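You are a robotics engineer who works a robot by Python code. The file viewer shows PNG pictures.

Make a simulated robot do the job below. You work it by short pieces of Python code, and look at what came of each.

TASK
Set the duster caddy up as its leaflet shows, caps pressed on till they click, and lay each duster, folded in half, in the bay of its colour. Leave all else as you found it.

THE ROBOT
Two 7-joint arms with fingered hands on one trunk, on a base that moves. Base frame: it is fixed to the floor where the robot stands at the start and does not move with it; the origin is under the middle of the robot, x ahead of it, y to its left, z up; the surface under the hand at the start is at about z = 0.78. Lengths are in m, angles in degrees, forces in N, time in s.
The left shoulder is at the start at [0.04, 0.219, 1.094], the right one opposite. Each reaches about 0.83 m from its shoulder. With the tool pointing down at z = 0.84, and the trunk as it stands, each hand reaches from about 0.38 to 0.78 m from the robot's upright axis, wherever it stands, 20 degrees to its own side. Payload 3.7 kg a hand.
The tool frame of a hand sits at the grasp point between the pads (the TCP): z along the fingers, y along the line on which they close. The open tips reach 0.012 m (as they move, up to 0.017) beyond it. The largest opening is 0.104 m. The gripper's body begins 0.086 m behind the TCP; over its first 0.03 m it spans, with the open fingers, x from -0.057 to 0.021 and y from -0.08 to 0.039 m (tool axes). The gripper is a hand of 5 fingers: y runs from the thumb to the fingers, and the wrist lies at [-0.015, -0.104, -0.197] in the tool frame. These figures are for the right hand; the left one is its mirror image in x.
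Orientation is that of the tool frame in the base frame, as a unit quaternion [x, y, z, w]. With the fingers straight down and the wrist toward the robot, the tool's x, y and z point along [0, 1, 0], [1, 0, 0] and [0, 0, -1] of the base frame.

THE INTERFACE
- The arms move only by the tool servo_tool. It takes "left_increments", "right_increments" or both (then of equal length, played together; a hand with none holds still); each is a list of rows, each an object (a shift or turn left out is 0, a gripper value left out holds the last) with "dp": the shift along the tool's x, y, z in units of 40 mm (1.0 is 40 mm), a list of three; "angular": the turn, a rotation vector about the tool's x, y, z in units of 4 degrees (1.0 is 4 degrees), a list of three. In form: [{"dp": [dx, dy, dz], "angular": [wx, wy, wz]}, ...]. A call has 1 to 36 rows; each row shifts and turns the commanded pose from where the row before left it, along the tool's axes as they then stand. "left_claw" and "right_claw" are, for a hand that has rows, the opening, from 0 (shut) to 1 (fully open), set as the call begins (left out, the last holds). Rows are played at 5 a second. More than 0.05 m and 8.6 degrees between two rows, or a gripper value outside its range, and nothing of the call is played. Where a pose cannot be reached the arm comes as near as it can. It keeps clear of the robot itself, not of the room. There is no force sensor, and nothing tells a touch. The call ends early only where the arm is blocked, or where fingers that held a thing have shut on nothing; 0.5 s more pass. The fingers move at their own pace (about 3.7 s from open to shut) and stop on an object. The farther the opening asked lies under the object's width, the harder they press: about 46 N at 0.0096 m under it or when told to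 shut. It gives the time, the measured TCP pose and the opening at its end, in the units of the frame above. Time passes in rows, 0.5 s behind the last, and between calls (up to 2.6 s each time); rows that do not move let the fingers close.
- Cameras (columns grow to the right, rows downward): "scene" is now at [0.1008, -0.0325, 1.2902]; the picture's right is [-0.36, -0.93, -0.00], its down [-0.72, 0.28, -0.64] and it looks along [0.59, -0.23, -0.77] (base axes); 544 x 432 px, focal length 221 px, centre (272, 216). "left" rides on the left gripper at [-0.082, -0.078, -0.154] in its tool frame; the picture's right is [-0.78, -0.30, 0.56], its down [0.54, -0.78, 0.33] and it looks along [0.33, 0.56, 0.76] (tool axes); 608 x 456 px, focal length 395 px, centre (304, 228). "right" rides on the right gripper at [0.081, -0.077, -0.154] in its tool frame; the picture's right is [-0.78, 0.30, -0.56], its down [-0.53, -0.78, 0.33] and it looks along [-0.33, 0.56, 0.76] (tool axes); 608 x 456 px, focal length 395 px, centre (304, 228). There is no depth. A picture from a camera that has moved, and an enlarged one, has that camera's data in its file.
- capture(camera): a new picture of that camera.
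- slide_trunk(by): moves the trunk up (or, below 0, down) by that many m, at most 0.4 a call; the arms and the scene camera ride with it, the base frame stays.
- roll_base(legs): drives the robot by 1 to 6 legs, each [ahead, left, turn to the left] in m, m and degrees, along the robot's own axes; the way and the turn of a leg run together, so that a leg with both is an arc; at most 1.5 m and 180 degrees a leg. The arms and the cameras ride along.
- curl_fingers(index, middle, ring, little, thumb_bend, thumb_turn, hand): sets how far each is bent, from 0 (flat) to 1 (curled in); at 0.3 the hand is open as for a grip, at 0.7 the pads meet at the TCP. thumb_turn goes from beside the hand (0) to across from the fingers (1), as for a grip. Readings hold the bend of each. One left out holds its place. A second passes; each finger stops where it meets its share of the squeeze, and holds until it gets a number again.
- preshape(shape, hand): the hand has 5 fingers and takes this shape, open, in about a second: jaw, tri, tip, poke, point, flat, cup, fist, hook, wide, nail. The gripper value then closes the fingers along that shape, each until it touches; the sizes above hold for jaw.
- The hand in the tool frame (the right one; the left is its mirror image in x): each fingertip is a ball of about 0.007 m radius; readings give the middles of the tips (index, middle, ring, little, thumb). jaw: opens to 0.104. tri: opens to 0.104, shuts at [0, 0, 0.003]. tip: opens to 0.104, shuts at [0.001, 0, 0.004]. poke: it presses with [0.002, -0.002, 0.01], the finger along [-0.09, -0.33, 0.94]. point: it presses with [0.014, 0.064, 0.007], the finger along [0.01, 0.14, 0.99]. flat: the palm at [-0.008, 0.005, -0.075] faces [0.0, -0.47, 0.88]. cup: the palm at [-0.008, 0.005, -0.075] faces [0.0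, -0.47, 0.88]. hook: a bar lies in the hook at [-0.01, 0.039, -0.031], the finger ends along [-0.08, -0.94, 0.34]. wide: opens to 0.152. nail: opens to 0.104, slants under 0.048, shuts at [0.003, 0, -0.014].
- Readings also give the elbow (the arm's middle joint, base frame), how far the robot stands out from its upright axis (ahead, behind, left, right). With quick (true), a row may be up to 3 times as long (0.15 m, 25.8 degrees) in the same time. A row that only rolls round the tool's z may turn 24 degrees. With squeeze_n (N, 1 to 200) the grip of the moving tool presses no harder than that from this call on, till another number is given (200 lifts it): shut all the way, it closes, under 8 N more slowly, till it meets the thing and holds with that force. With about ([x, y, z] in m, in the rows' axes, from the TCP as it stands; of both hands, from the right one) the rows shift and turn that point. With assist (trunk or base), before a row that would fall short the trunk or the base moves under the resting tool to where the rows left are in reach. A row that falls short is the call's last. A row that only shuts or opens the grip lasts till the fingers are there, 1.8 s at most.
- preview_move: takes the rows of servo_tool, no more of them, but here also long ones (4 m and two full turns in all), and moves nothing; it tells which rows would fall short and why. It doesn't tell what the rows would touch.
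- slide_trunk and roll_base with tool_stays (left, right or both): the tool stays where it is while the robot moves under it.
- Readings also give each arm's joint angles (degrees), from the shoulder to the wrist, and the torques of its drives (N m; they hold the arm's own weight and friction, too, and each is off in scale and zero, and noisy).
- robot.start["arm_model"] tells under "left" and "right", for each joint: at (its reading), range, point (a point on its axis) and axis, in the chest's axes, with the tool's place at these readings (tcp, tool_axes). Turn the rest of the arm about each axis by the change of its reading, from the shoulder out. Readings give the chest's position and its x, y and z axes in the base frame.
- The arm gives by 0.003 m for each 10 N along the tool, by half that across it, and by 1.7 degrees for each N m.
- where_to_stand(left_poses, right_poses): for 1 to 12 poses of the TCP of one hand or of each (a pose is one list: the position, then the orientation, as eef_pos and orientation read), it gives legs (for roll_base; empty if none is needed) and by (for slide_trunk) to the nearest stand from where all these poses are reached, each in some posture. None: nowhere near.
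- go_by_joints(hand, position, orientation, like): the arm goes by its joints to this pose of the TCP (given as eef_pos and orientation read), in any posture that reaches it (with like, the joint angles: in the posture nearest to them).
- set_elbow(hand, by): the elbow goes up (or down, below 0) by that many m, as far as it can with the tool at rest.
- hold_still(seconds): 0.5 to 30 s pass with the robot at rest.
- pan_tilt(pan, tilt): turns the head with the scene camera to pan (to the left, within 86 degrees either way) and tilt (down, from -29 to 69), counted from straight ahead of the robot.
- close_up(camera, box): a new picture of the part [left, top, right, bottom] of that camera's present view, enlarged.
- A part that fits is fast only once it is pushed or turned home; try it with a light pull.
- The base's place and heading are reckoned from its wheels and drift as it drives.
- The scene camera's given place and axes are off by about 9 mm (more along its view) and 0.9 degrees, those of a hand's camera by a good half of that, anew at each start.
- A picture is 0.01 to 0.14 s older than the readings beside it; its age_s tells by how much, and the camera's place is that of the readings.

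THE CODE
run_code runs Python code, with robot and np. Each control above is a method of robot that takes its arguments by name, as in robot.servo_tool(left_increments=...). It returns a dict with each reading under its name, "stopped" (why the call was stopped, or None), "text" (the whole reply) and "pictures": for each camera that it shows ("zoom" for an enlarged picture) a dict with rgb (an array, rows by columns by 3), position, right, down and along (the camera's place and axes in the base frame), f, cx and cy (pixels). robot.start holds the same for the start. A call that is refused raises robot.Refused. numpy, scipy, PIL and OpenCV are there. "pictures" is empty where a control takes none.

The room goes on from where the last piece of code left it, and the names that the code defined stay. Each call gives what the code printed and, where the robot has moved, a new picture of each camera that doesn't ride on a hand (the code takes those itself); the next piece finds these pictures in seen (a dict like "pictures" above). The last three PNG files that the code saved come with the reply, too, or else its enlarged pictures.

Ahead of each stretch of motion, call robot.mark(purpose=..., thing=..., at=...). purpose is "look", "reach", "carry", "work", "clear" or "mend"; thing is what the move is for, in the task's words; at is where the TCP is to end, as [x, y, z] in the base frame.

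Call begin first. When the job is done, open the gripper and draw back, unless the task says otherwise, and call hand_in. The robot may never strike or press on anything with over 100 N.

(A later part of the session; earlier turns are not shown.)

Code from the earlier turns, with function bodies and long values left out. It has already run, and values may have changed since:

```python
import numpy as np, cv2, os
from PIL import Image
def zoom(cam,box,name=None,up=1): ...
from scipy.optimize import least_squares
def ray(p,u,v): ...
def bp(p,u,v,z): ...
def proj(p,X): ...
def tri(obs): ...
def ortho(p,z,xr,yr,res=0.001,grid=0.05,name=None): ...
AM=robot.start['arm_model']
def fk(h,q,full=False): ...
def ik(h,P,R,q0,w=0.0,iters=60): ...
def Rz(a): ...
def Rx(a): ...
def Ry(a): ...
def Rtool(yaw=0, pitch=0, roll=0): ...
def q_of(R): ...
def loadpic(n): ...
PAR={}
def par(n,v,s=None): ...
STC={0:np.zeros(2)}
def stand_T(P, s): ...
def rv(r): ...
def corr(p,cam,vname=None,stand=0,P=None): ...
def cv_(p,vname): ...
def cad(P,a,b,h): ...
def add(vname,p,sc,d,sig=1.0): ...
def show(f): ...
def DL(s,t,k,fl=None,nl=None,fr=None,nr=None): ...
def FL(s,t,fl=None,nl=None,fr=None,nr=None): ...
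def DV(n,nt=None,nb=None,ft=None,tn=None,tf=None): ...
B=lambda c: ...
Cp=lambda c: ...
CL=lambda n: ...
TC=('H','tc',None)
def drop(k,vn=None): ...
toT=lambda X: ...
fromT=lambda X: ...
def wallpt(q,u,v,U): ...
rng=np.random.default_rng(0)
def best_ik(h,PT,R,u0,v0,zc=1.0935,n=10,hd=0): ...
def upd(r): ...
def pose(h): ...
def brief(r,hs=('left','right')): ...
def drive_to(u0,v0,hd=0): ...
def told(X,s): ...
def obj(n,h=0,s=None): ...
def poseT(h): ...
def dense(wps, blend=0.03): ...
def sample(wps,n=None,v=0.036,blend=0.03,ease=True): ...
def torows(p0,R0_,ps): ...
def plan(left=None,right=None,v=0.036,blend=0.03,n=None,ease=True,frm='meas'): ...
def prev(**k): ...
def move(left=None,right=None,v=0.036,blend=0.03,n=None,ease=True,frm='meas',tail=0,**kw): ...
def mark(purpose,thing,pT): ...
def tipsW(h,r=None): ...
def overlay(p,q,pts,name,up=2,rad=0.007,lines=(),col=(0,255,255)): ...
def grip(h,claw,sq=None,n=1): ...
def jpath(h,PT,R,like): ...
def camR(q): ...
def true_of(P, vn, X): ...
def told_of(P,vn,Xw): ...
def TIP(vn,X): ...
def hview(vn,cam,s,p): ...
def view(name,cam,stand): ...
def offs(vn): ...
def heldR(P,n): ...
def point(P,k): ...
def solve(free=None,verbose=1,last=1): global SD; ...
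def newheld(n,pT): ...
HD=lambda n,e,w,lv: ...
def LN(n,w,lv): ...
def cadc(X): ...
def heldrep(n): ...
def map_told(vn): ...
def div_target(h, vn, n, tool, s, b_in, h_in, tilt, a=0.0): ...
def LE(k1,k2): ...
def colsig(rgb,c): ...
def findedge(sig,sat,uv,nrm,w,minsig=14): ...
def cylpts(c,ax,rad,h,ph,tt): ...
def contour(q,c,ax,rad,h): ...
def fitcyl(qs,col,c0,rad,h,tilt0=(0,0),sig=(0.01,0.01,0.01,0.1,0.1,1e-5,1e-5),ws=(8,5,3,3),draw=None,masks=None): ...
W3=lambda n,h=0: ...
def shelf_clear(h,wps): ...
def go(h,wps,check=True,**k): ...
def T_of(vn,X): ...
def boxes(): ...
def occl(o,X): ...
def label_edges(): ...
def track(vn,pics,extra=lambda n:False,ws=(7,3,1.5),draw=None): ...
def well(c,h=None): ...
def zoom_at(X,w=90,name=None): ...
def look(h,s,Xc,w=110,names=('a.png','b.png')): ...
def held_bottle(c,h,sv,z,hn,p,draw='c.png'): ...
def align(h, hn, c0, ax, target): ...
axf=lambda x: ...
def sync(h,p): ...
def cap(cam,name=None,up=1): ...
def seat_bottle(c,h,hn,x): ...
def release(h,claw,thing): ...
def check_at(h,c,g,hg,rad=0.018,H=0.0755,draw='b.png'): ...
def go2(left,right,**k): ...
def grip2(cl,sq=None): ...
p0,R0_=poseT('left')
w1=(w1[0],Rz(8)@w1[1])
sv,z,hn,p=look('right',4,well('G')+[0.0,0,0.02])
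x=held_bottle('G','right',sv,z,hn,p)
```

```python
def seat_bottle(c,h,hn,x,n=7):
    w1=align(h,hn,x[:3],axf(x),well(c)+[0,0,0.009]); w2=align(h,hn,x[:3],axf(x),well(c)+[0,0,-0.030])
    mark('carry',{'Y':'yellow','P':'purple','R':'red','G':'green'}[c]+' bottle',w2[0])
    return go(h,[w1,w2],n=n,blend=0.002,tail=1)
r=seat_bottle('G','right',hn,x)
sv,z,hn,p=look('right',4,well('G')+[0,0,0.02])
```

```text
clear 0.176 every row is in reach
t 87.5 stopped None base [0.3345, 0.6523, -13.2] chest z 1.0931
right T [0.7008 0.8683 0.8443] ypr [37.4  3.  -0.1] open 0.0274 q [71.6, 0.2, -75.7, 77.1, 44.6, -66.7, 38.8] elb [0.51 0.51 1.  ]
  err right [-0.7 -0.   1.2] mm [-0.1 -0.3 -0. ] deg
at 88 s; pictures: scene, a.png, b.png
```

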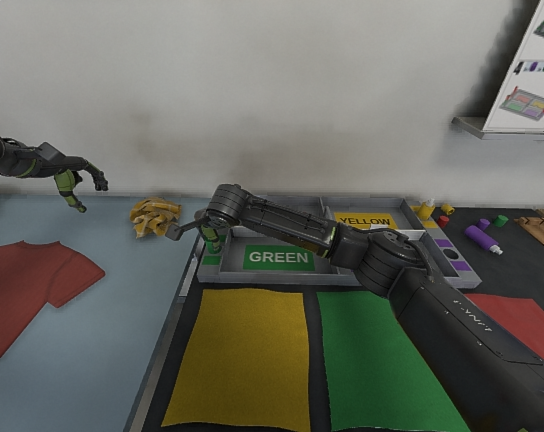

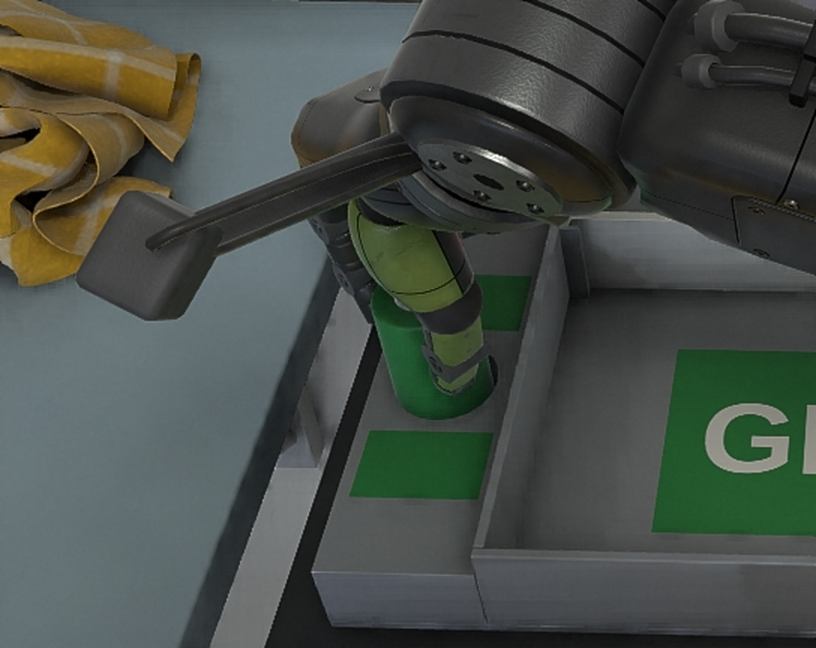

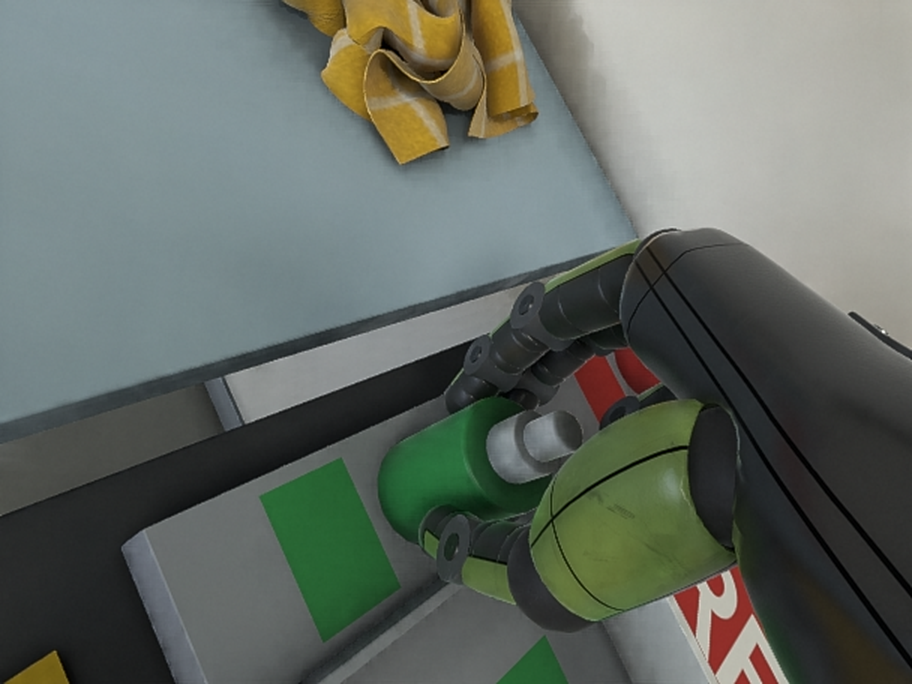

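```python
NAT={'left':np.array([72,25,-68,80,50,-65,30.]),'right':np.array([68,25,-60,85,45,-75,30.])}
def nat_ik(h,PT,R,u0,v0,zc=1.0935,hd=0,n=6):
    P=Rz(-hd)@(np.array(PT)-[u0,v0,zc]); R=Rz(-hd)@R; out=[]; rg=np.array(AM[h]['range'])
    for k in range(n):
        q,e,el=ik(h,P,R,NAT[h]+(0 if k==0 else rng.normal(0,[15,15,25,15,40,25,50])))
        m=min((q-rg[:,0]).min(),(rg[:,1]-q).min()); out.append((round(float(e),3),-round(float(min(m,25))),round(float(np.abs(q-NAT[h]).sum())),q.round(0).astype(int).tolist(),(el+[0,0,zc]).round(2).tolist()))
    out.sort(); return out[0]
for v0 in(0.0,0.06,0.12):
    print('v0',v0)
    print(' L bottle pick',nat_ik('left',[0.761,0.08,0.803],Rtool(-72,0,45),0.185,v0))
    print(' L bottle put ',nat_ik('left',[0.706,0.228,0.845],Rtool(-5,0,-45),0.185,v0))
    print(' L cap1 pick  ',nat_ik('left',[0.94,0.105,0.798],Rtool(-75,0,48),0.185,v0))
    for y in(-10,15): print(' L cap1 lay',y,nat_ik('left',[0.74,0.06,0.798],Rtool(y,0,48),0.185,v0))
    for y in(-10,15): print(' R cap2 pick',y,nat_ik('right',[0.74,0.06,0.798],Rtool(y,0,-45),0.185,v0))
    print(' R cap2 put  ',nat_ik('right',[0.866,0.228,0.88],Rtool(-10,0,45),0.185,v0))
    print(' R cap1 pick  ',nat_ik('right',[0.94,0.105,0.798],Rtool(105,0,-48),0.185,v0))
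```

```text
v0 0.0
 L bottle pick (0.0, -25, 133, [72, 37, -93, 102, 24, -42, 5], [0.29, 0.4, 1.01])
 L bottle put  (0.0, -25, 176, [55, 66, -66, 95, 108, -33, 19], [0.16, 0.5, 1.02])
 L cap1 pick   (0.0, -25, 212, [66, 14, -65, 44, 69, -28, -71], [0.33, 0.28, 0.97])
 L cap1 lay -10 (0.0, -20, 158, [85, 0, -114, 77, 39, -95, 61], [0.35, 0.2, 1.06])
 L cap1 lay 15 (0.0, -10, 191, [78, -12, -104, 48, 40, -105, 60], [0.34, 0.14, 1.03])
 R cap2 pick -10 (0.035, -3, 194, [72, -20, -90, 45, 24, -104, 56], [0.32, -0.09, 1.0])
 R cap2 pick 15 (0.0, -8, 161, [69, -15, -89, 57, 15, -96, 42], [0.32, -0.12, 0.98])
 R cap2 put   (0.003, -3, 265, [80, -20, -90, 23, 65, -29, 81], [0.33, -0.09, 1.05])
 R cap1 pick   (0.044, -14, 348, [69, -9, -58, 20, 98, -36, -123], [0.33, -0.12, 1.02])
v0 0.06
 L bottle pick (0.0, -25, 114, [68, 27, -88, 98, 22, -49, 4], [0.31, 0.35, 0.98])
 L bottle put  (0.0, -25, 152, [25, 35, -13, 100, 69, -66, 29], [0.17, 0.4, 0.86])
 L cap1 pick   (0.0, -25, 209, [67, 7, -67, 39, 62, -27, -64], [0.33, 0.24, 0.98])
 L cap1 lay -10 (0.0, -14, 158, [72, -8, -95, 65, 20, -101, 47], [0.33, 0.16, 0.99])
 L cap1 lay 15 (0.014, -3, 202, [71, -20, -90, 38, 23, -106, 54], [0.31, 0.09, 1.0])
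 R cap2 pick -10 (0.0, -4, 192, [69, -19, -84, 41, 15, -105, 50], [0.31, -0.1, 0.99])
 R cap2 pick 15 (0.0, -18, 148, [75, -4, -98, 72, 25, -97, 50], [0.34, -0.18, 1.01])
 R cap2 put   (0.0, -14, 167, [67, -9, -55, 44, 34, -43, 74], [0.33, -0.15, 0.98])
 R cap1 pick   (0.028, -3, 405, [76, -13, -40, 5, 99, -45, -144], [0.34, -0.16, 1.01])
v0 0.12
 L bottle pick (0.0, -25, 108, [69, 17, -90, 92, 21, -52, 7], [0.33, 0.3, 0.99])
 L bottle put  (0.0, -25, 145, [25, 22, -11, 103, 55, -73, 32], [0.18, 0.33, 0.83])
 L cap1 pick   (0.0, -20, 257, [73, -3, -84, 27, 74, -21, -59], [0.34, 0.18, 1.01])
 L cap1 lay -10 (0.003, -3, 183, [68, -20, -90, 49, 14, -98, 43], [0.31, 0.09, 0.99])
 L cap1 lay 15 (0.054, -3, 201, [69, -20, -85, 43, 18, -108, 55], [0.32, 0.09, 1.02])
 R cap2 pick -10 (0.0, -12, 180, [81, -6, -106, 59, 43, -103, 63], [0.35, -0.16, 1.04])
 R cap2 pick 15 (0.0, -25, 152, [88, 3, -116, 83, 40, -89, 63], [0.36, -0.22, 1.08])
 R cap2 put   (0.0, -25, 136, [65, 2, -58, 57, 39, -45, 74], [0.33, -0.21, 0.97])
 R cap1 pick   (0.019, -3, 396, [76, -7, -50, 5, 110, -50, -146], [0.34, -0.19, 1.01])
at 88 s; pictures: none, as the robot has not moved
```

```python
r=release('right',0.45,'green bottle')
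p0,R0_=poseT('right')
r=go('right',[(p0+[0,0,0.085],R0_)],left_claw=None if False else 0.58,v=0.03) if False else go('right',[(p0+[0,0,0.085],R0_)],right_claw=0.55,v=0.03)
u0,v0=0.172,0.712
mark('mend','purple bottle',[0.745,0.085,0.96])
r=go2([([u0+0.56,v0+0.04,0.965],Rtool(-62,0,35))],[([u0+0.50,v0-0.02,0.97],Rtool(25,4,0)),([u0+0.47,v0-0.30,0.97],Rtool(15,5,0))],v=0.038)
r=drive_to(0.178,0.03)
STC[5]=np.array(r['robot x, y, heading'][:2])
sv,z,hn,p=look('left',5,W3('bP',0)+fromT([0.05,0.1,0]),w=190)
track(sv,[z],extra=lambda n:n.startswith('s5_'),ws=(14,7,3,1.5),draw='a.png'); show(lambda n:n.startswith('s5_'))
pr_=cap('right','c.png',1.5)
```

```text
t 88.8 stopped None base [0.3345, 0.6523, -13.2] chest z 1.093
right T [0.7009 0.8682 0.8431] ypr [37.2  2.8 -0.1] open 0.0473 q [71.6, 0.2, -75.7, 77.1, 44.5, -66.7, 38.8] elb [0.51 0.51 1.  ]
clear 0.177 every row is in reach
t 90.0 stopped None base [0.3345, 0.6523, -13.2] chest z 1.0931
right T [0.7013 0.868  0.9284] ypr [37.4  2.4  0.2] open 0.056 q [82.2, 0.1, -74.0, 77.7, 54.5, -72.1, 38.9] elb [0.53 0.51 1.06]
  err right [ 0.4 -0.2  0.3] mm [0.  0.5 0.2] deg
clear 0.161 every row is in reach
t 93.9 stopped None base [0.3345, 0.6523, -13.2] chest z 1.0924
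left T [0.734  0.7524 0.9647] ypr [-61.9  -0.1  35.1] open 0.0608 q [82.6, 28.0, -72.7, 103.9, 49.4, -72.3, 1.4] elb [0.5  1.07 1.06]
right T [0.6427 0.4114 0.9683] ypr [15.3  5.2  0.2] open 0.056 q [72.2, 75.7, -56.8, 118.6, 74.8, -68.1, 28.1] elb [0.31 0.19 1.07]
  err left [ 2.   0.4 -0.3] mm [ 0.1 -0.   0.1] deg
  err right [ 0.7 -0.6 -1.7] mm [ 0.3 -0.1  0.3] deg
t 98.4 stopped None base [0.1728, 0.0034, -13.9] chest z 1.0923
left T [0.7347 0.0812 0.9642] ypr [-62.2  -0.1  35.1] open 0.0608 q [82.6, 28.0, -72.8, 103.9, 49.4, -72.3, 1.4] elb [0.5  0.4  1.06]
right T [ 0.6414 -0.2584  0.9681] ypr [14.9  5.2  0.4] open 0.056 q [72.2, 75.7, -56.8, 118.6, 74.8, -68.1, 28.2] elb [ 0.3  -0.48  1.07]
base T [0.167 0.044 0.   ]
S11n 84 rms 0.30 []
s5_x=0.0116(0.0009), s5_y=-0.0062(0.0012), s5_a=0.0078(0.0019)
at 98 s; pictures: scene, b.png, a.png, c.png
```

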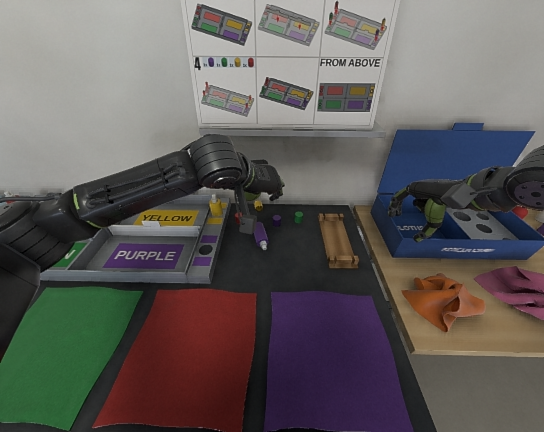

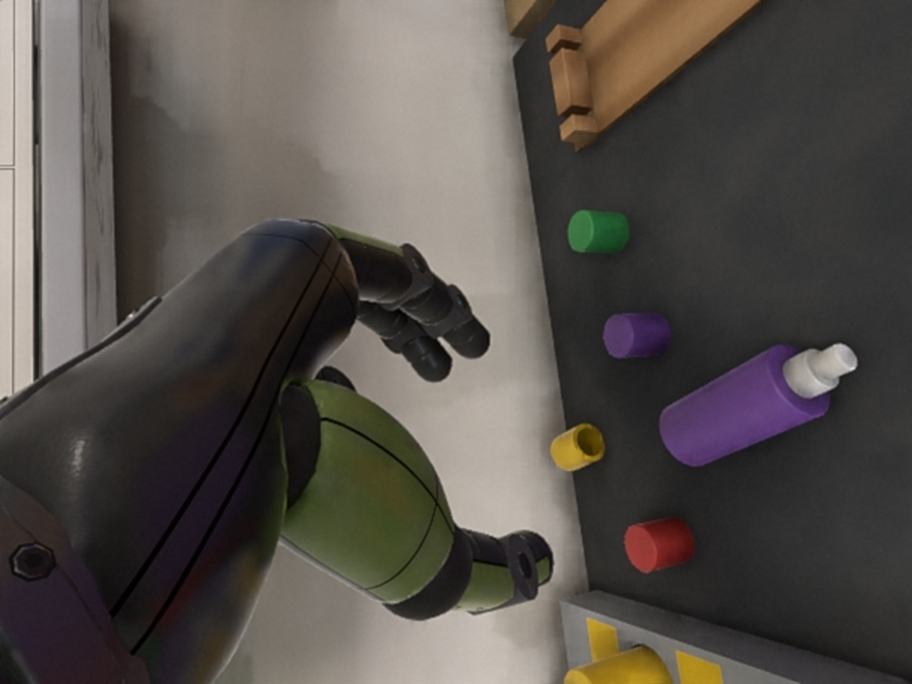

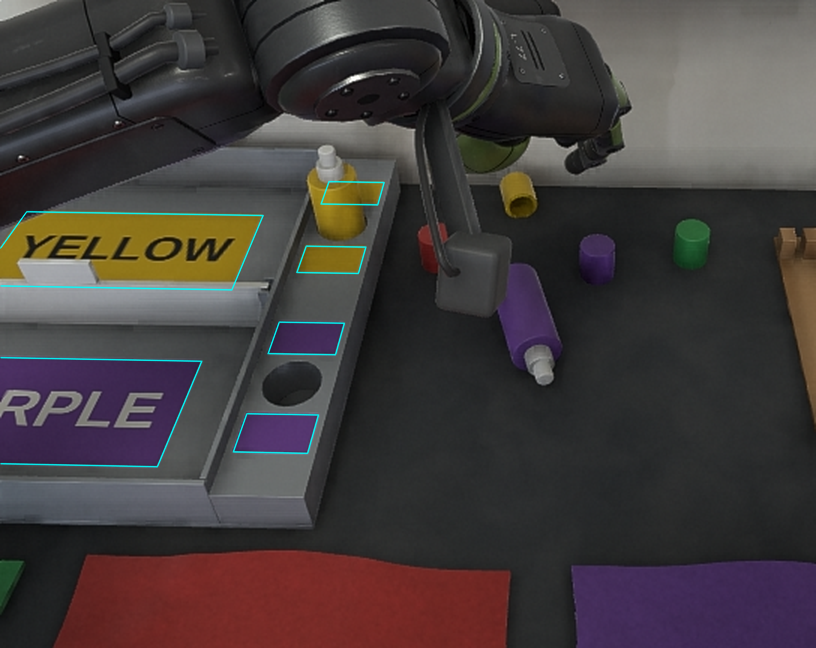

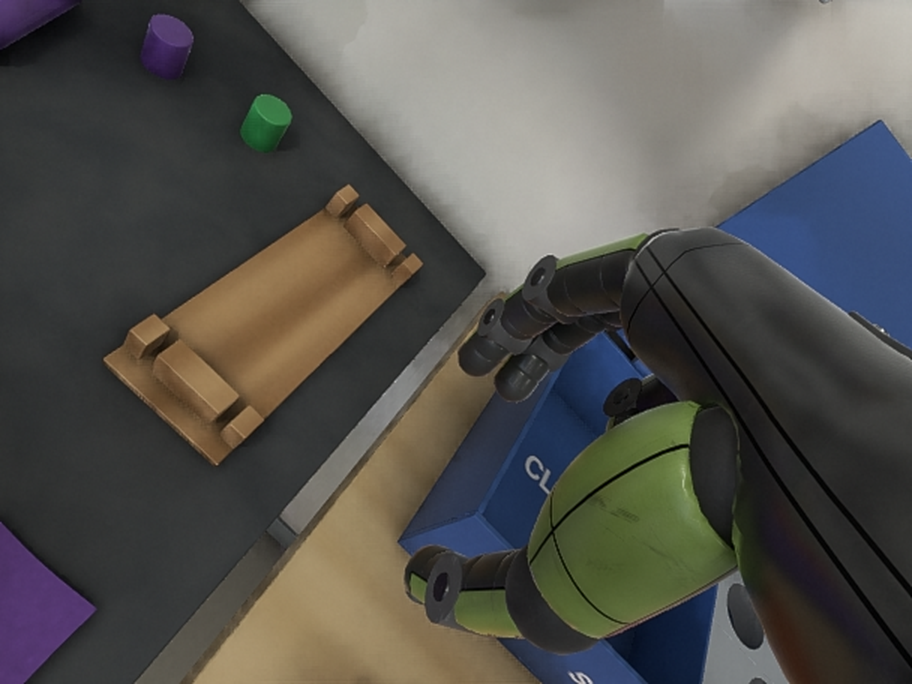

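```python
add(hn,p,1.5,{Cp('G'):(581,231),Cp('P'):(618,335),Cp('R'):(641,548),TC:(514,59),**DL(-1,1,1,None,None,(587,617),(617,628)),**DL(-1,1,-1,None,None,(676,651),(720,664))})
solve(lambda n:n.startswith('v_'+hn+'_')); print(offs(hn))
def cylpts(c,ax,rad,h,ph,tt):
    e1=np.cross(EREF[0],ax); e1/=np.linalg.norm(e1); e2=np.cross(ax,e1)
    return c+np.outer(tt*h,ax)+rad*(np.outer(np.cos(ph),e1)+np.outer(np.sin(ph),e2))
EREF=[np.array([0,1,0.])]
def fitcyl2(qs,col,c0,ax0,rad,h,sp=(0.005,0.005,0.003),sa=(0.1,0.1),ws=(8,5,3,3),draw=None):
    # general axis; sa: freedom about (horizontal normal, the other normal)
    ax0=np.array(ax0,float)/np.linalg.norm(ax0); n1=np.cross([0,0,1.],ax0) if abs(ax0[2])<0.9 else np.cross([0,1.,0],ax0); n1/=np.linalg.norm(n1); n2=np.cross(ax0,n1); EREF[0]=n1
    A=lambda x:(ax0+x[3]*n1+x[4]*n2)/np.linalg.norm(ax0+x[3]*n1+x[4]*n2)
    x0=np.r_[c0,0,0]; x=x0.copy(); sg=np.r_[sp,sa]; SG=[colsig(q['rgb'],col) for q in qs]
    for w in ws:
        M=[]
        for q,(s1,s2) in zip(qs,SG):
            ph,tt,n=contour(q,x[:3],A(x),rad,h); uv=proj(q,cylpts(x[:3],A(x),rad,h,ph,tt)); pxmm=q['f']/((x[:3]-q['position'])@q['along'])*0.001
            d=findedge(s1,s2,uv,n,max(2.5,w*0.5*pxmm)); k=~np.isnan(d); M.append((q,ph[k],tt[k],n[k],uv[k]+n[k]*d[k,None]))
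        res=lambda x:np.concatenate([((proj(q,cylpts(x[:3],A(x),rad,h,ph,tt))-m)*n).sum(1) for q,ph,tt,n,m in M]+[(x-x0)/sg])
        x=least_squares(res,x,loss='cauchy',f_scale=0.8,x_scale=sg).x
    e=res(x)[:-5]; info=([len(m[1]) for m in M],round(float(np.median(np.abs(e))),2) if len(e) else None)
    if draw:
        tiles=[]
        for q,ph,tt,n,m in M:
            p2,t2,_=contour(q,x[:3],A(x),rad,h); uv=proj(q,cylpts(x[:3],A(x),rad,h,p2,t2)); ce=(uv.max(0)+uv.min(0))/2; s=520/((uv.max(0)-uv.min(0)).max()*(1.7 if h>0.05 else 2.6))
            Am=np.array([[s,0,260-s*(ce[0]-0.5)-0.5],[0,s,260-s*(ce[1]-0.5)-0.5]]); im=cv2.warpAffine(q['rgb'],Am,(520,520),flags=cv2.INTER_CUBIC)
            for P_,cc in((uv,(0,255,255)),(m,(255,255,255))):
                for pp in P_: cv2.circle(im,tuple(np.round((pp-ce)*s+260).astype(int).tolist()),1,cc,-1)
            tiles.append(im)
        Image.fromarray(np.hstack(tiles)).save(draw)
    EREF[0]=np.array([0,1,0.]); return x[:3],A(x),info
qs=[cv_(z,sv),cv_(p,hn)]
cb,ab,i=fitcyl2(qs,'P',fromT([0.82,0.094,PAR['zt']+0.018]),fromT([-0.953,-0.304,0]),0.018,0.0755,sp=(0.008,0.008,0.001),sa=(0.2,0.01),ws=(16,8,5,3),draw='a.png'); print(toT(cb),toT(ab),i)
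c0=bp(qs[1],592/1.5,442/1.5,PAR['zt']+0.013); print(toT(c0))
cc,ac,i=fitcyl2(qs,'Y',c0,fromT([0.95,0.3,0]),0.0132,0.029,sp=(0.008,0.008,0.001),sa=(0.3,0.01),ws=(12,8,5,3),draw='b.png'); print(toT(cc),toT(ac),i)
print('wall',toT(W3('tc')),toT(bp(qs[1],589/1.5,590/1.5,PAR['zt'])),toT(bp(qs[1],560/1.5,400/1.5,PAR['zt'])))
HN5=hn
```

```text
H11n 8 rms 0.76 []
[-0.6 -3.3  2.4]
[0.82138848 0.09047531 0.80049115] [-9.60344763e-01 -2.78814963e-01 -3.90847358e-04] ([59, 71], 0.17)
[0.91406797 0.09063572 0.79501097]
[0.91401573 0.09034953 0.79784716] [0.97258376 0.2325494  0.00126795] ([89, 89], 0.13)
wall [ 0.95999437 -0.24244077  0.78201097] [0.96225558 0.20043106 0.78201097] [0.96397965 0.05658762 0.78201097]
at 98 s; pictures: a.png, b.png
```

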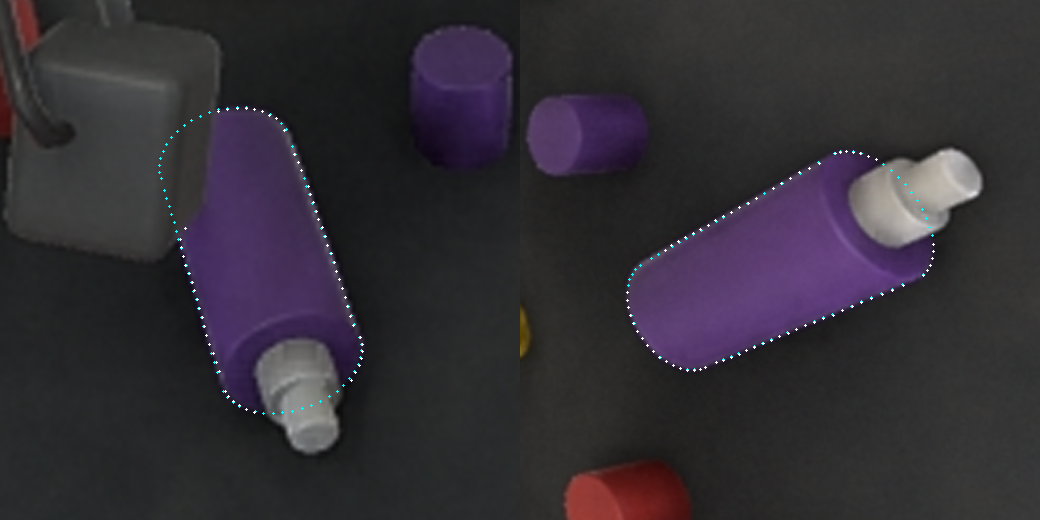

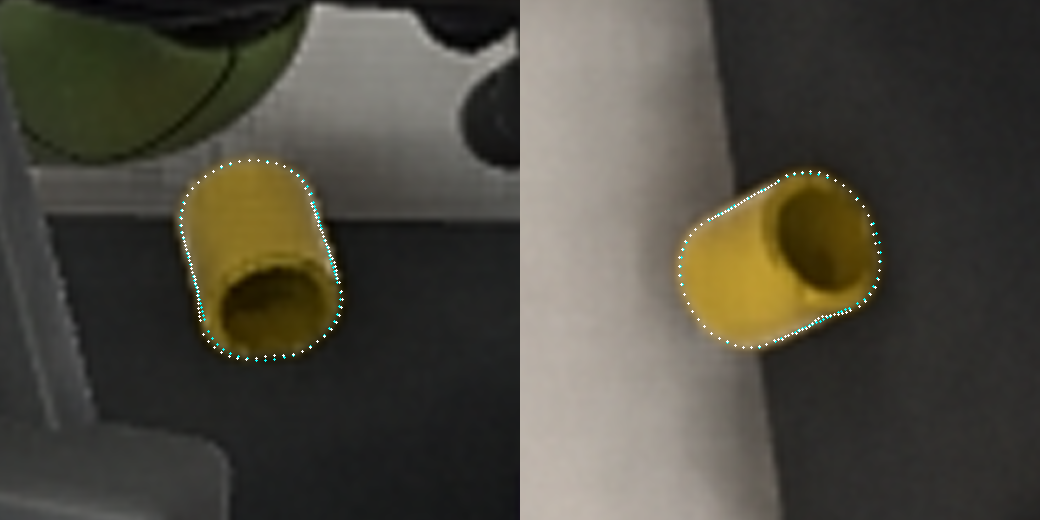

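```python
M,o=map_told(HN5); abT=M@ab; gP=M@(cb+0.056*ab)+o+[0,0,0.0025]; yawP=np.degrees(np.arctan2(-abT[1],-abT[0]))-90; RPl=Rtool(yawP,0,45); print(gP,yawP)
mark('mend','purple bottle',gP)
r=go('left',[(gP+[0,0,0.055],RPl)],v=0.028,tail=1)
p=cap('left','a.png',1.5)
c_,a_,i=fitcyl2([corr(p,'left')],'P',fromT(M@cb+o),fromT(abT),0.018,0.0755,sp=(0.005,0.005,0.002),sa=(0.1,0.01),draw='b.png'); print(toT(c_+0.056*a_)-gP,toT(a_),i)
```

```text
[0.75494852 0.07811608 0.8005956 ] -73.91866466072874
clear 0.079 every row is in reach
t 99.8 stopped None base [0.1728, 0.0033, -13.9] chest z 1.0923
left T [0.7558 0.0784 0.856 ] ypr [-73.9  -0.2  44.9] open 0.0608 q [69.6, 31.0, -79.7, 101.8, 32.3, -52.0, -7.1] elb [0.48 0.41 1.  ]
  err left [0.9 0.3 0.4] mm [0.2 0.1 0. ] deg
[ 0.00040794  0.00083285 -0.00274156] [-0.96238702 -0.27164923  0.00423231] ([52], 0.1)
at 100 s; pictures: scene, a.png, b.png
```

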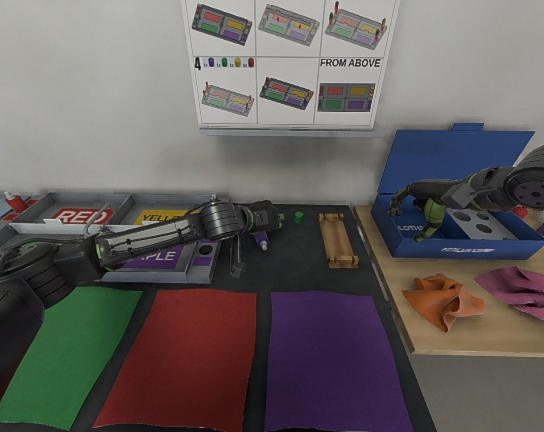

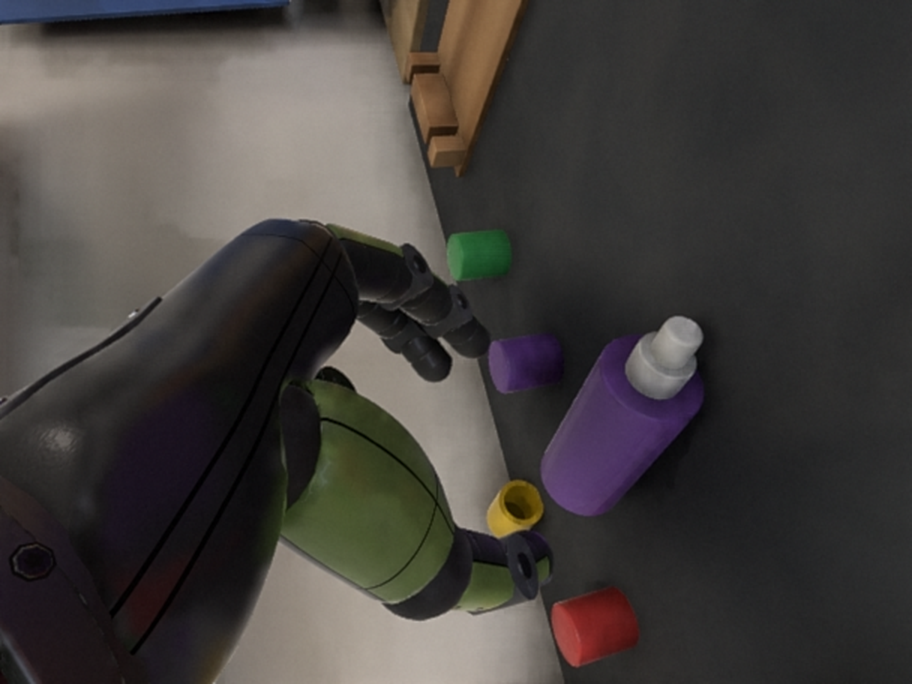

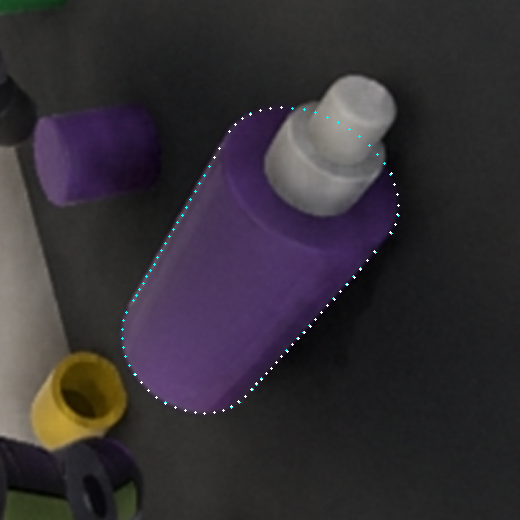

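```python
gP=gP+[0.0004,0.0008,0.0003]
r=go('left',[(gP,RPl)],v=0.016,tail=1)
r=grip('left',0.0,14)
assert r['left_opening']>0.015
wP=T_of(HN5,well('P')); RPu=Rtool(-12,0,-45)
mark('mend','purple bottle',wP+[0,0,0.026])
r=go('left',[(gP+[0,0,0.05],RPl),(gP+[-0.02,0.04,0.10],Rtool(-55,0,5)),(wP+[0,-0.005,0.056+0.03],RPu)],v=0.032,tail=1)
sv,z,hn,p=look('left',5,well('P')+[0,0,0.04],w=120)
```

```text
clear 0.156 every row is in reach
t 101.4 stopped None base [0.1728, 0.0033, -13.9] chest z 1.0923
left T [0.756  0.0785 0.8016] ypr [-73.9  -0.2  44.9] open 0.0608 q [64.3, 30.0, -82.1, 97.9, 25.3, -46.8, -4.6] elb [0.47 0.41 0.97]
  err left [ 0.6 -0.4  0.7] mm [0.2 0.1 0. ] deg
t 103.5 stopped None base [0.1728, 0.0033, -13.9] chest z 1.0923
left T [0.756  0.0787 0.8018] ypr [-73.7  -0.2  44.9] open 0.0277 q [64.3, 30.0, -82.0, 98.0, 25.3, -46.8, -4.6] elb [0.47 0.41 0.97]
  tips [[-0.0089, 0.0198, 0.0038], [0.0089, 0.0193, 0.0033], [-0.0001, -0.0242, 0.0023]]
clear 0.067 every row is in reach
t 108.1 stopped None base [0.1728, 0.0033, -13.9] chest z 1.0925
left T [0.6944 0.2268 0.899 ] ypr [-12.3   0.1 -45.1] open 0.0272 q [55.4, 59.9, -55.0, 96.8, 102.3, -46.2, 24.2] elb [0.36 0.53 1.  ]
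  err left [ 0.6  1.5 -1.1] mm [-0.1 -0.  -0.3] deg
at 108 s; pictures: scene, a.png, b.png
```

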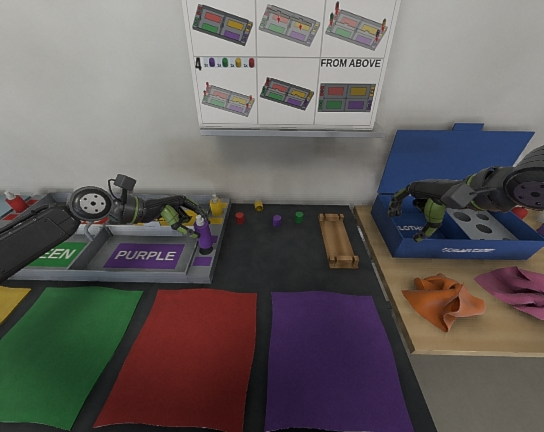

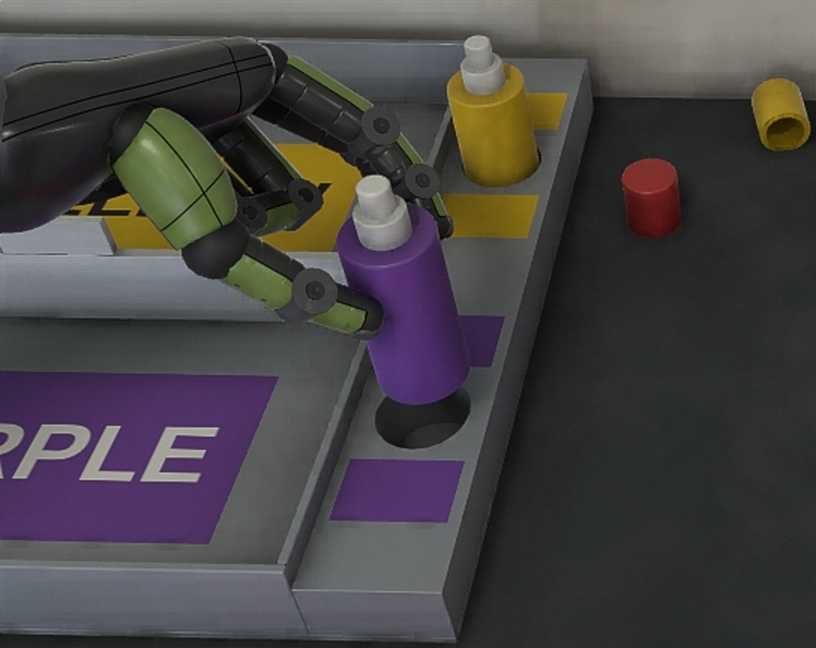

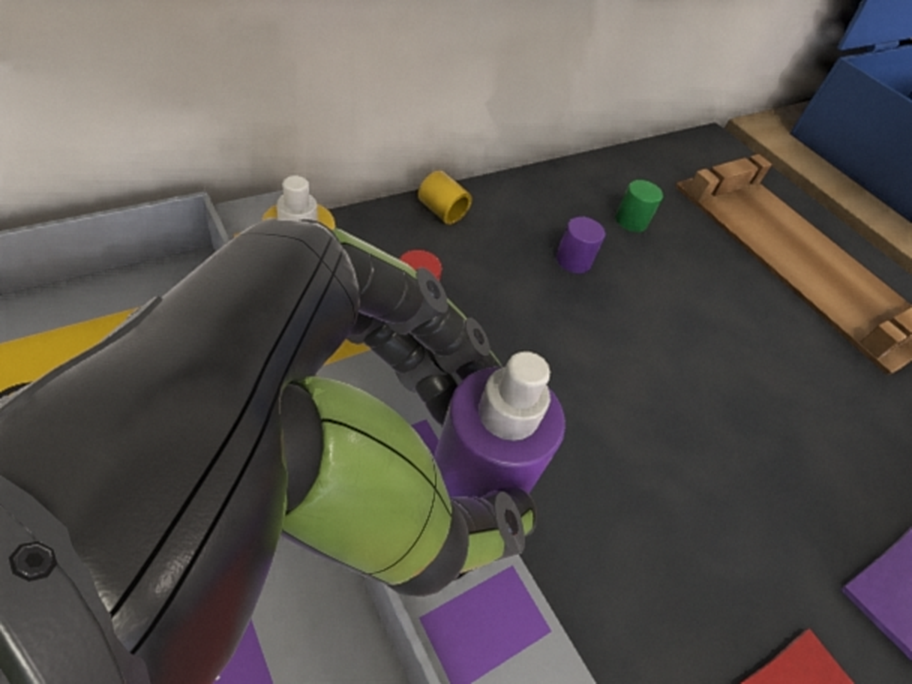

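```python
add(hn,p,1.5,{Cp('G'):(645,191),Cp('P'):(586,229),TC:(716,123),CL('Pfl'):(843,589),CL('Rfr'):(808,629),**DL(-1,-1,-1,(419,618),(454,685),(513,566),(551,630)),('WO',-1,1):(206,192)})
drop(('DL',-1,-1,-1,-1,1),hn)
solve(lambda n:n.startswith('v_'+hn+'_')); print(offs(hn))
track(sv,[z]); track(hn,[p],ws=(3,1.5),draw='b.png'); print(offs(hn))
pT,R=poseT('left'); c0=true_of(PAR,hn,fromT(pT-[0,0,0.056]))
c_,a_,i=fitcyl2([cv_(z,sv),cv_(p,hn)],'P',c0,[0,0,1],0.018,0.0755,draw='c.png'); print((toT(c_-well('P'))*1000).round(1),np.degrees(toT(a_)[:2]).round(1),i)
top,e=tri([(cv_(z,sv),373/1.5,185/1.5),(cv_(p,hn),529/1.5,368/1.5)]); print('nozzle',(toT(top-well('P'))*1000).round(1),e,(toT(c_+a_*PAR['hb']-well('P'))*1000).round(1))
```

```text
H12n 9 rms 0.76 []
[ 0.1 -3.7  0.1]
S12n 61 rms 0.45 []
H12n 23 rms 0.51 []
[ 0.3 -3.6  0.2]
[-1.  -5.9 27.1] [-1.9 -0.9] ([61, 29], 0.35)
nozzle [ -3.2  -7.2 127.4] [7.582761763858252e-05, 7.58276176385571e-05] [ -4.3  -7.5 126.8]
at 108 s; pictures: b.png, c.png
```

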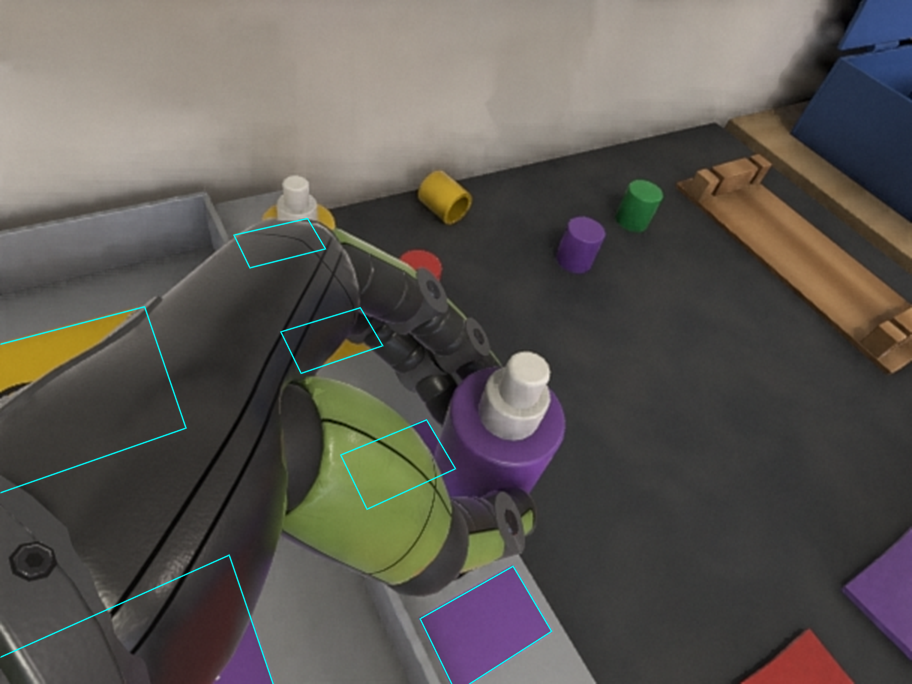

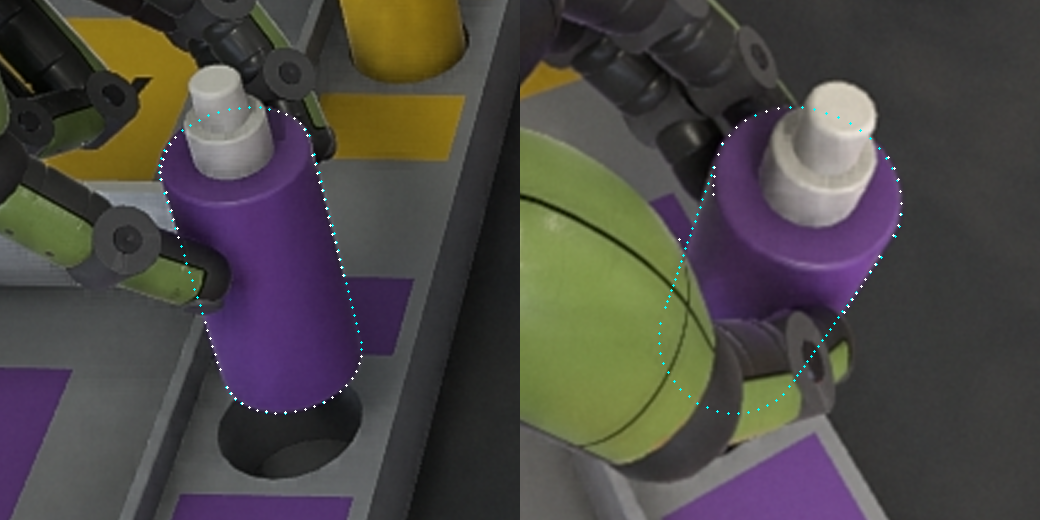

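```python
a_=a_+(top-c_)/np.linalg.norm(top-c_); a_/=np.linalg.norm(a_)
w1=align('left',hn,c_,a_,well('P')+[0,0,0.006])
rel_c=poseT('left')[1].T@(T_of(hn,c_)-poseT('left')[0])
r=go('left',[w1],n=3,tail=1)
sv,z,hn,p=look('left',5,well('P')+[0,0,0.04],w=120)
track(sv,[z]); track(hn,[p],draw='b.png'); print(offs(hn))
pT,R=poseT('left'); c0=true_of(PAR,hn,fromT(pT+R@rel_c)); print('by hand camera',(toT(c0-well('P'))*1000).round(1))
c_,a_,i=fitcyl2([cv_(z,sv),cv_(p,hn)],'P',c0,[0,0,1],0.018,0.0755,sa=(0.02,0.02),draw='c.png'); print((toT(c_-well('P'))*1000).round(1),np.degrees(toT(a_)[:2]).round(1),i)
```

```text
clear 0.141 every row is in reach
t 109.0 stopped None base [0.1728, 0.0033, -13.9] chest z 1.0924
left T [0.6976 0.233  0.8783] ypr [-12.4  -0.9 -46.1] open 0.0261 q [53.1, 58.8, -54.6, 93.4, 104.6, -46.2, 20.1] elb [0.36 0.53 0.99]
  err left [ 0.5 -0.4 -0.4] mm [ 0.2 -0.3 -0.2] deg
S13n 62 rms 0.71 [(('LN', ('DL', -1, 1, -1, -1, 1), ('DL', -1, 1, -1, 
H13n 28 rms 0.76 [(('LN', ('DL', -1, 1, 1, -1, -1), ('DL', -1, 1, 1, -
[ 0.5 -4.3 -1.1]
by hand camera [ 1.3 -0.6  5.2]
[ 0.6 -1.2  6.3] [-0.1  0.5] ([60, 29], 0.3)
at 109 s; pictures: scene, a.png, b.png, c.png
```

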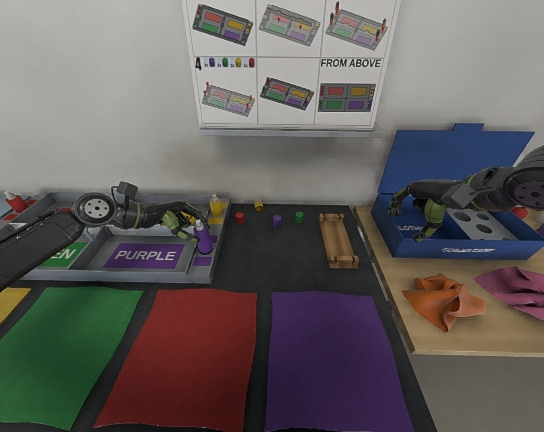

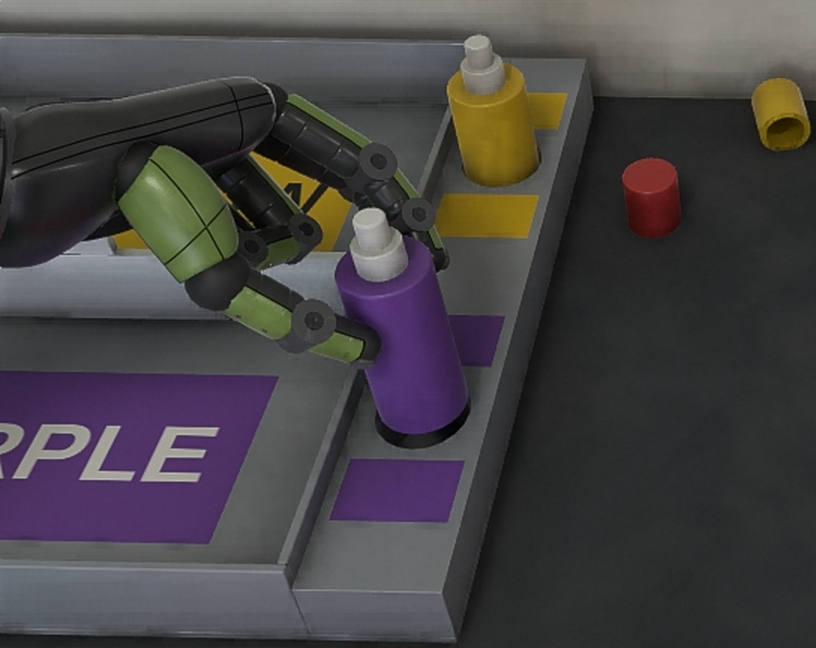

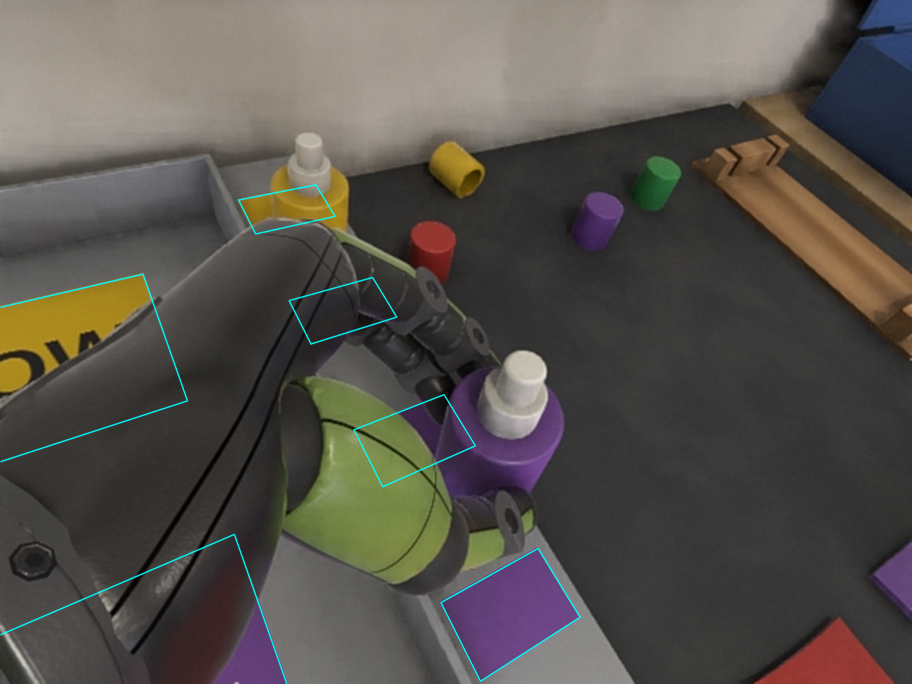

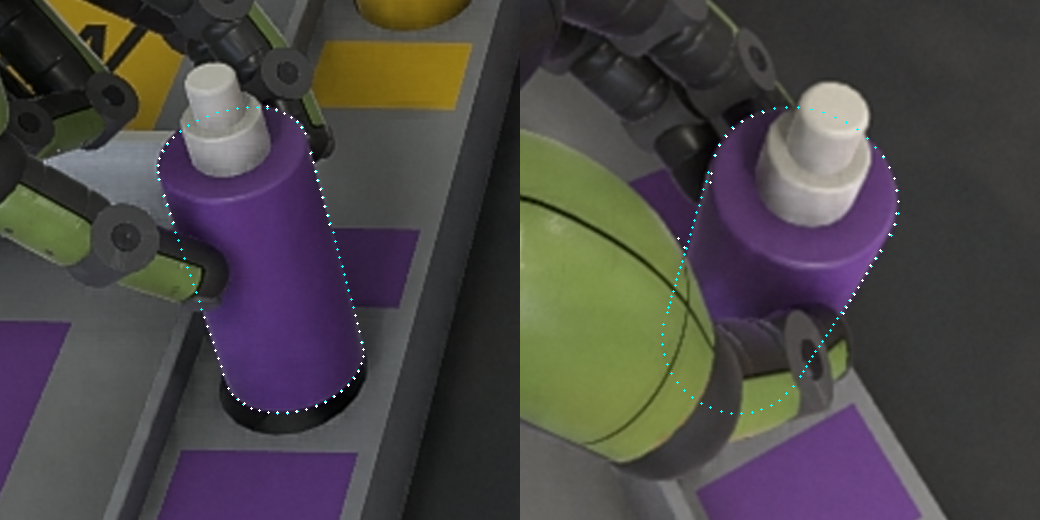

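```python
w1=align('left',hn,c_,a_,well('P')+[0,0,0.002]); w2=align('left',hn,c_,a_,well('P')+[0,0,-0.0295])
r=go('left',[w1,w2],n=6,blend=0.002,tail=1)
sv,z,hn,p=look('left',5,well('P')+[0,0,0.04],w=120)
```

```text
clear 0.156 every row is in reach
t 110.5 stopped None base [0.1728, 0.0033, -13.9] chest z 1.0924
left T [0.697  0.2333 0.843 ] ypr [-12.4  -1.2 -45.8] open 0.0257 q [49.3, 57.4, -54.8, 91.3, 104.7, -43.8, 16.1] elb [0.36 0.52 0.98]
  err left [-0.3 -0.3 -0.5] mm [-0.1  0.1 -0.1] deg
at 111 s; pictures: scene, a.png, b.png
```

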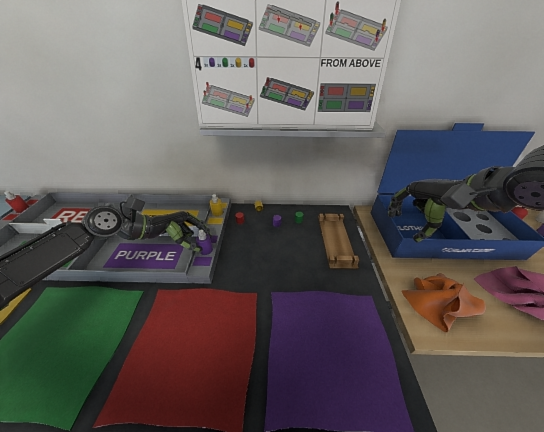

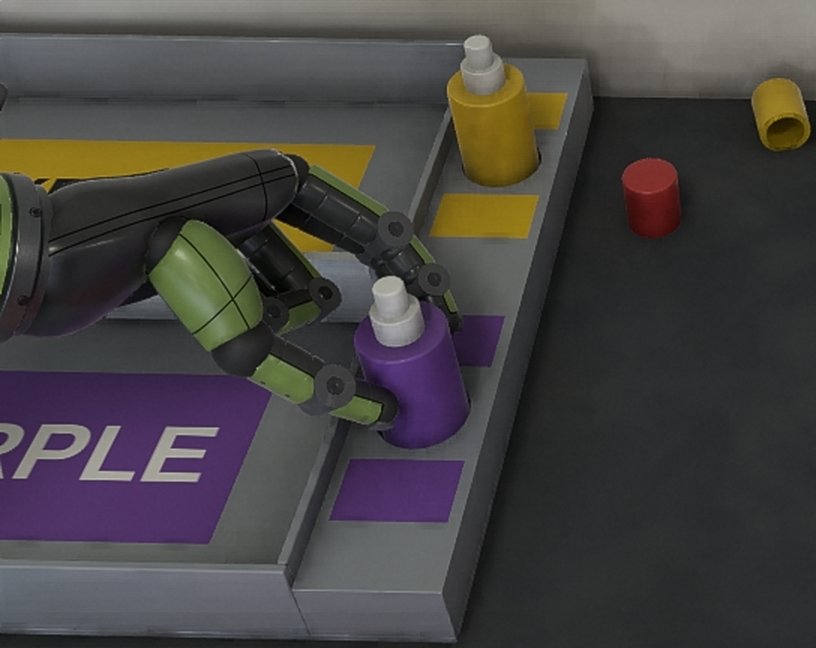

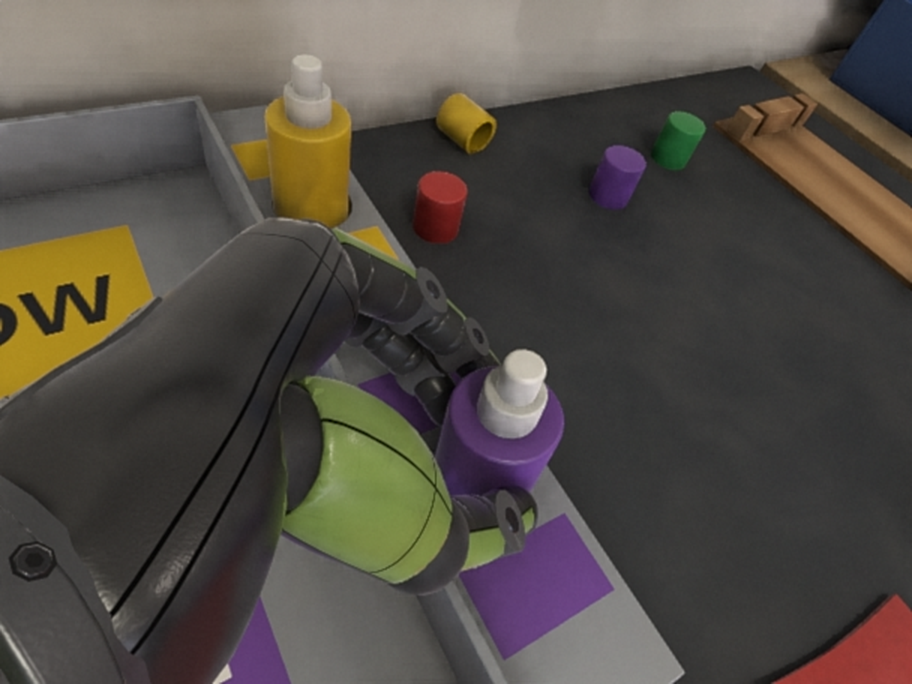

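```python
r=release('left',0.47,'purple bottle')
p0,R0_=poseT('left')
kP=T_of(HN5,W3('kP',0.018)); RK=Rtool(-22,4,0); print(kP)
mark('reach','purple cap',kP)
r=go('left',[(p0+[0,0.005,0.085],R0_),(p0+[0.04,-0.08,0.09],Rtool(-17,2,-20)),(kP+[0,0,0.055],RK)],v=0.032,left_claw=0.5,tail=1)
def see_cap(h,c,g,hg=0.018):
    p=cap(h,'a.png',1.5)
    c_,a_,i=fitcyl2([corr(p,h)],c,fromT(g-[0,0,hg]),[0,0,1],0.0132,0.029,sp=(0.005,0.005,0.001),sa=(1e-4,1e-4),draw='b.png'); g2=toT(c_)+[0,0,hg]; print('shift mm',((g2-g)*1000).round(1),i); return g2
kP=see_cap('left','P',kP)
```

```text
t 111.8 stopped None base [0.1728, 0.0033, -13.9] chest z 1.0924
left T [0.697  0.2336 0.8431] ypr [-12.4  -1.2 -45.8] open 0.0495 q [49.3, 57.5, -54.8, 91.3, 104.6, -43.8, 16.2] elb [0.36 0.52 0.98]
[0.83909839 0.03055522 0.79706982]
clear 0.046 every row is in reach
t 115.2 stopped None base [0.1728, 0.0033, -13.9] chest z 1.0922
left T [0.8389 0.0301 0.8518] ypr [-22.    3.9   0.1] open 0.0517 q [78.5, 9.2, -77.8, 58.7, 54.8, -56.4, 31.8] elb [0.52 0.29 1.03]
  err left [-0.2 -0.4 -0.3] mm [ 0.1  0.1 -0. ] deg
shift mm [-1.7 -0.5  5.5] ([89], 0.14)
at 115 s; pictures: scene, a.png, b.png
```

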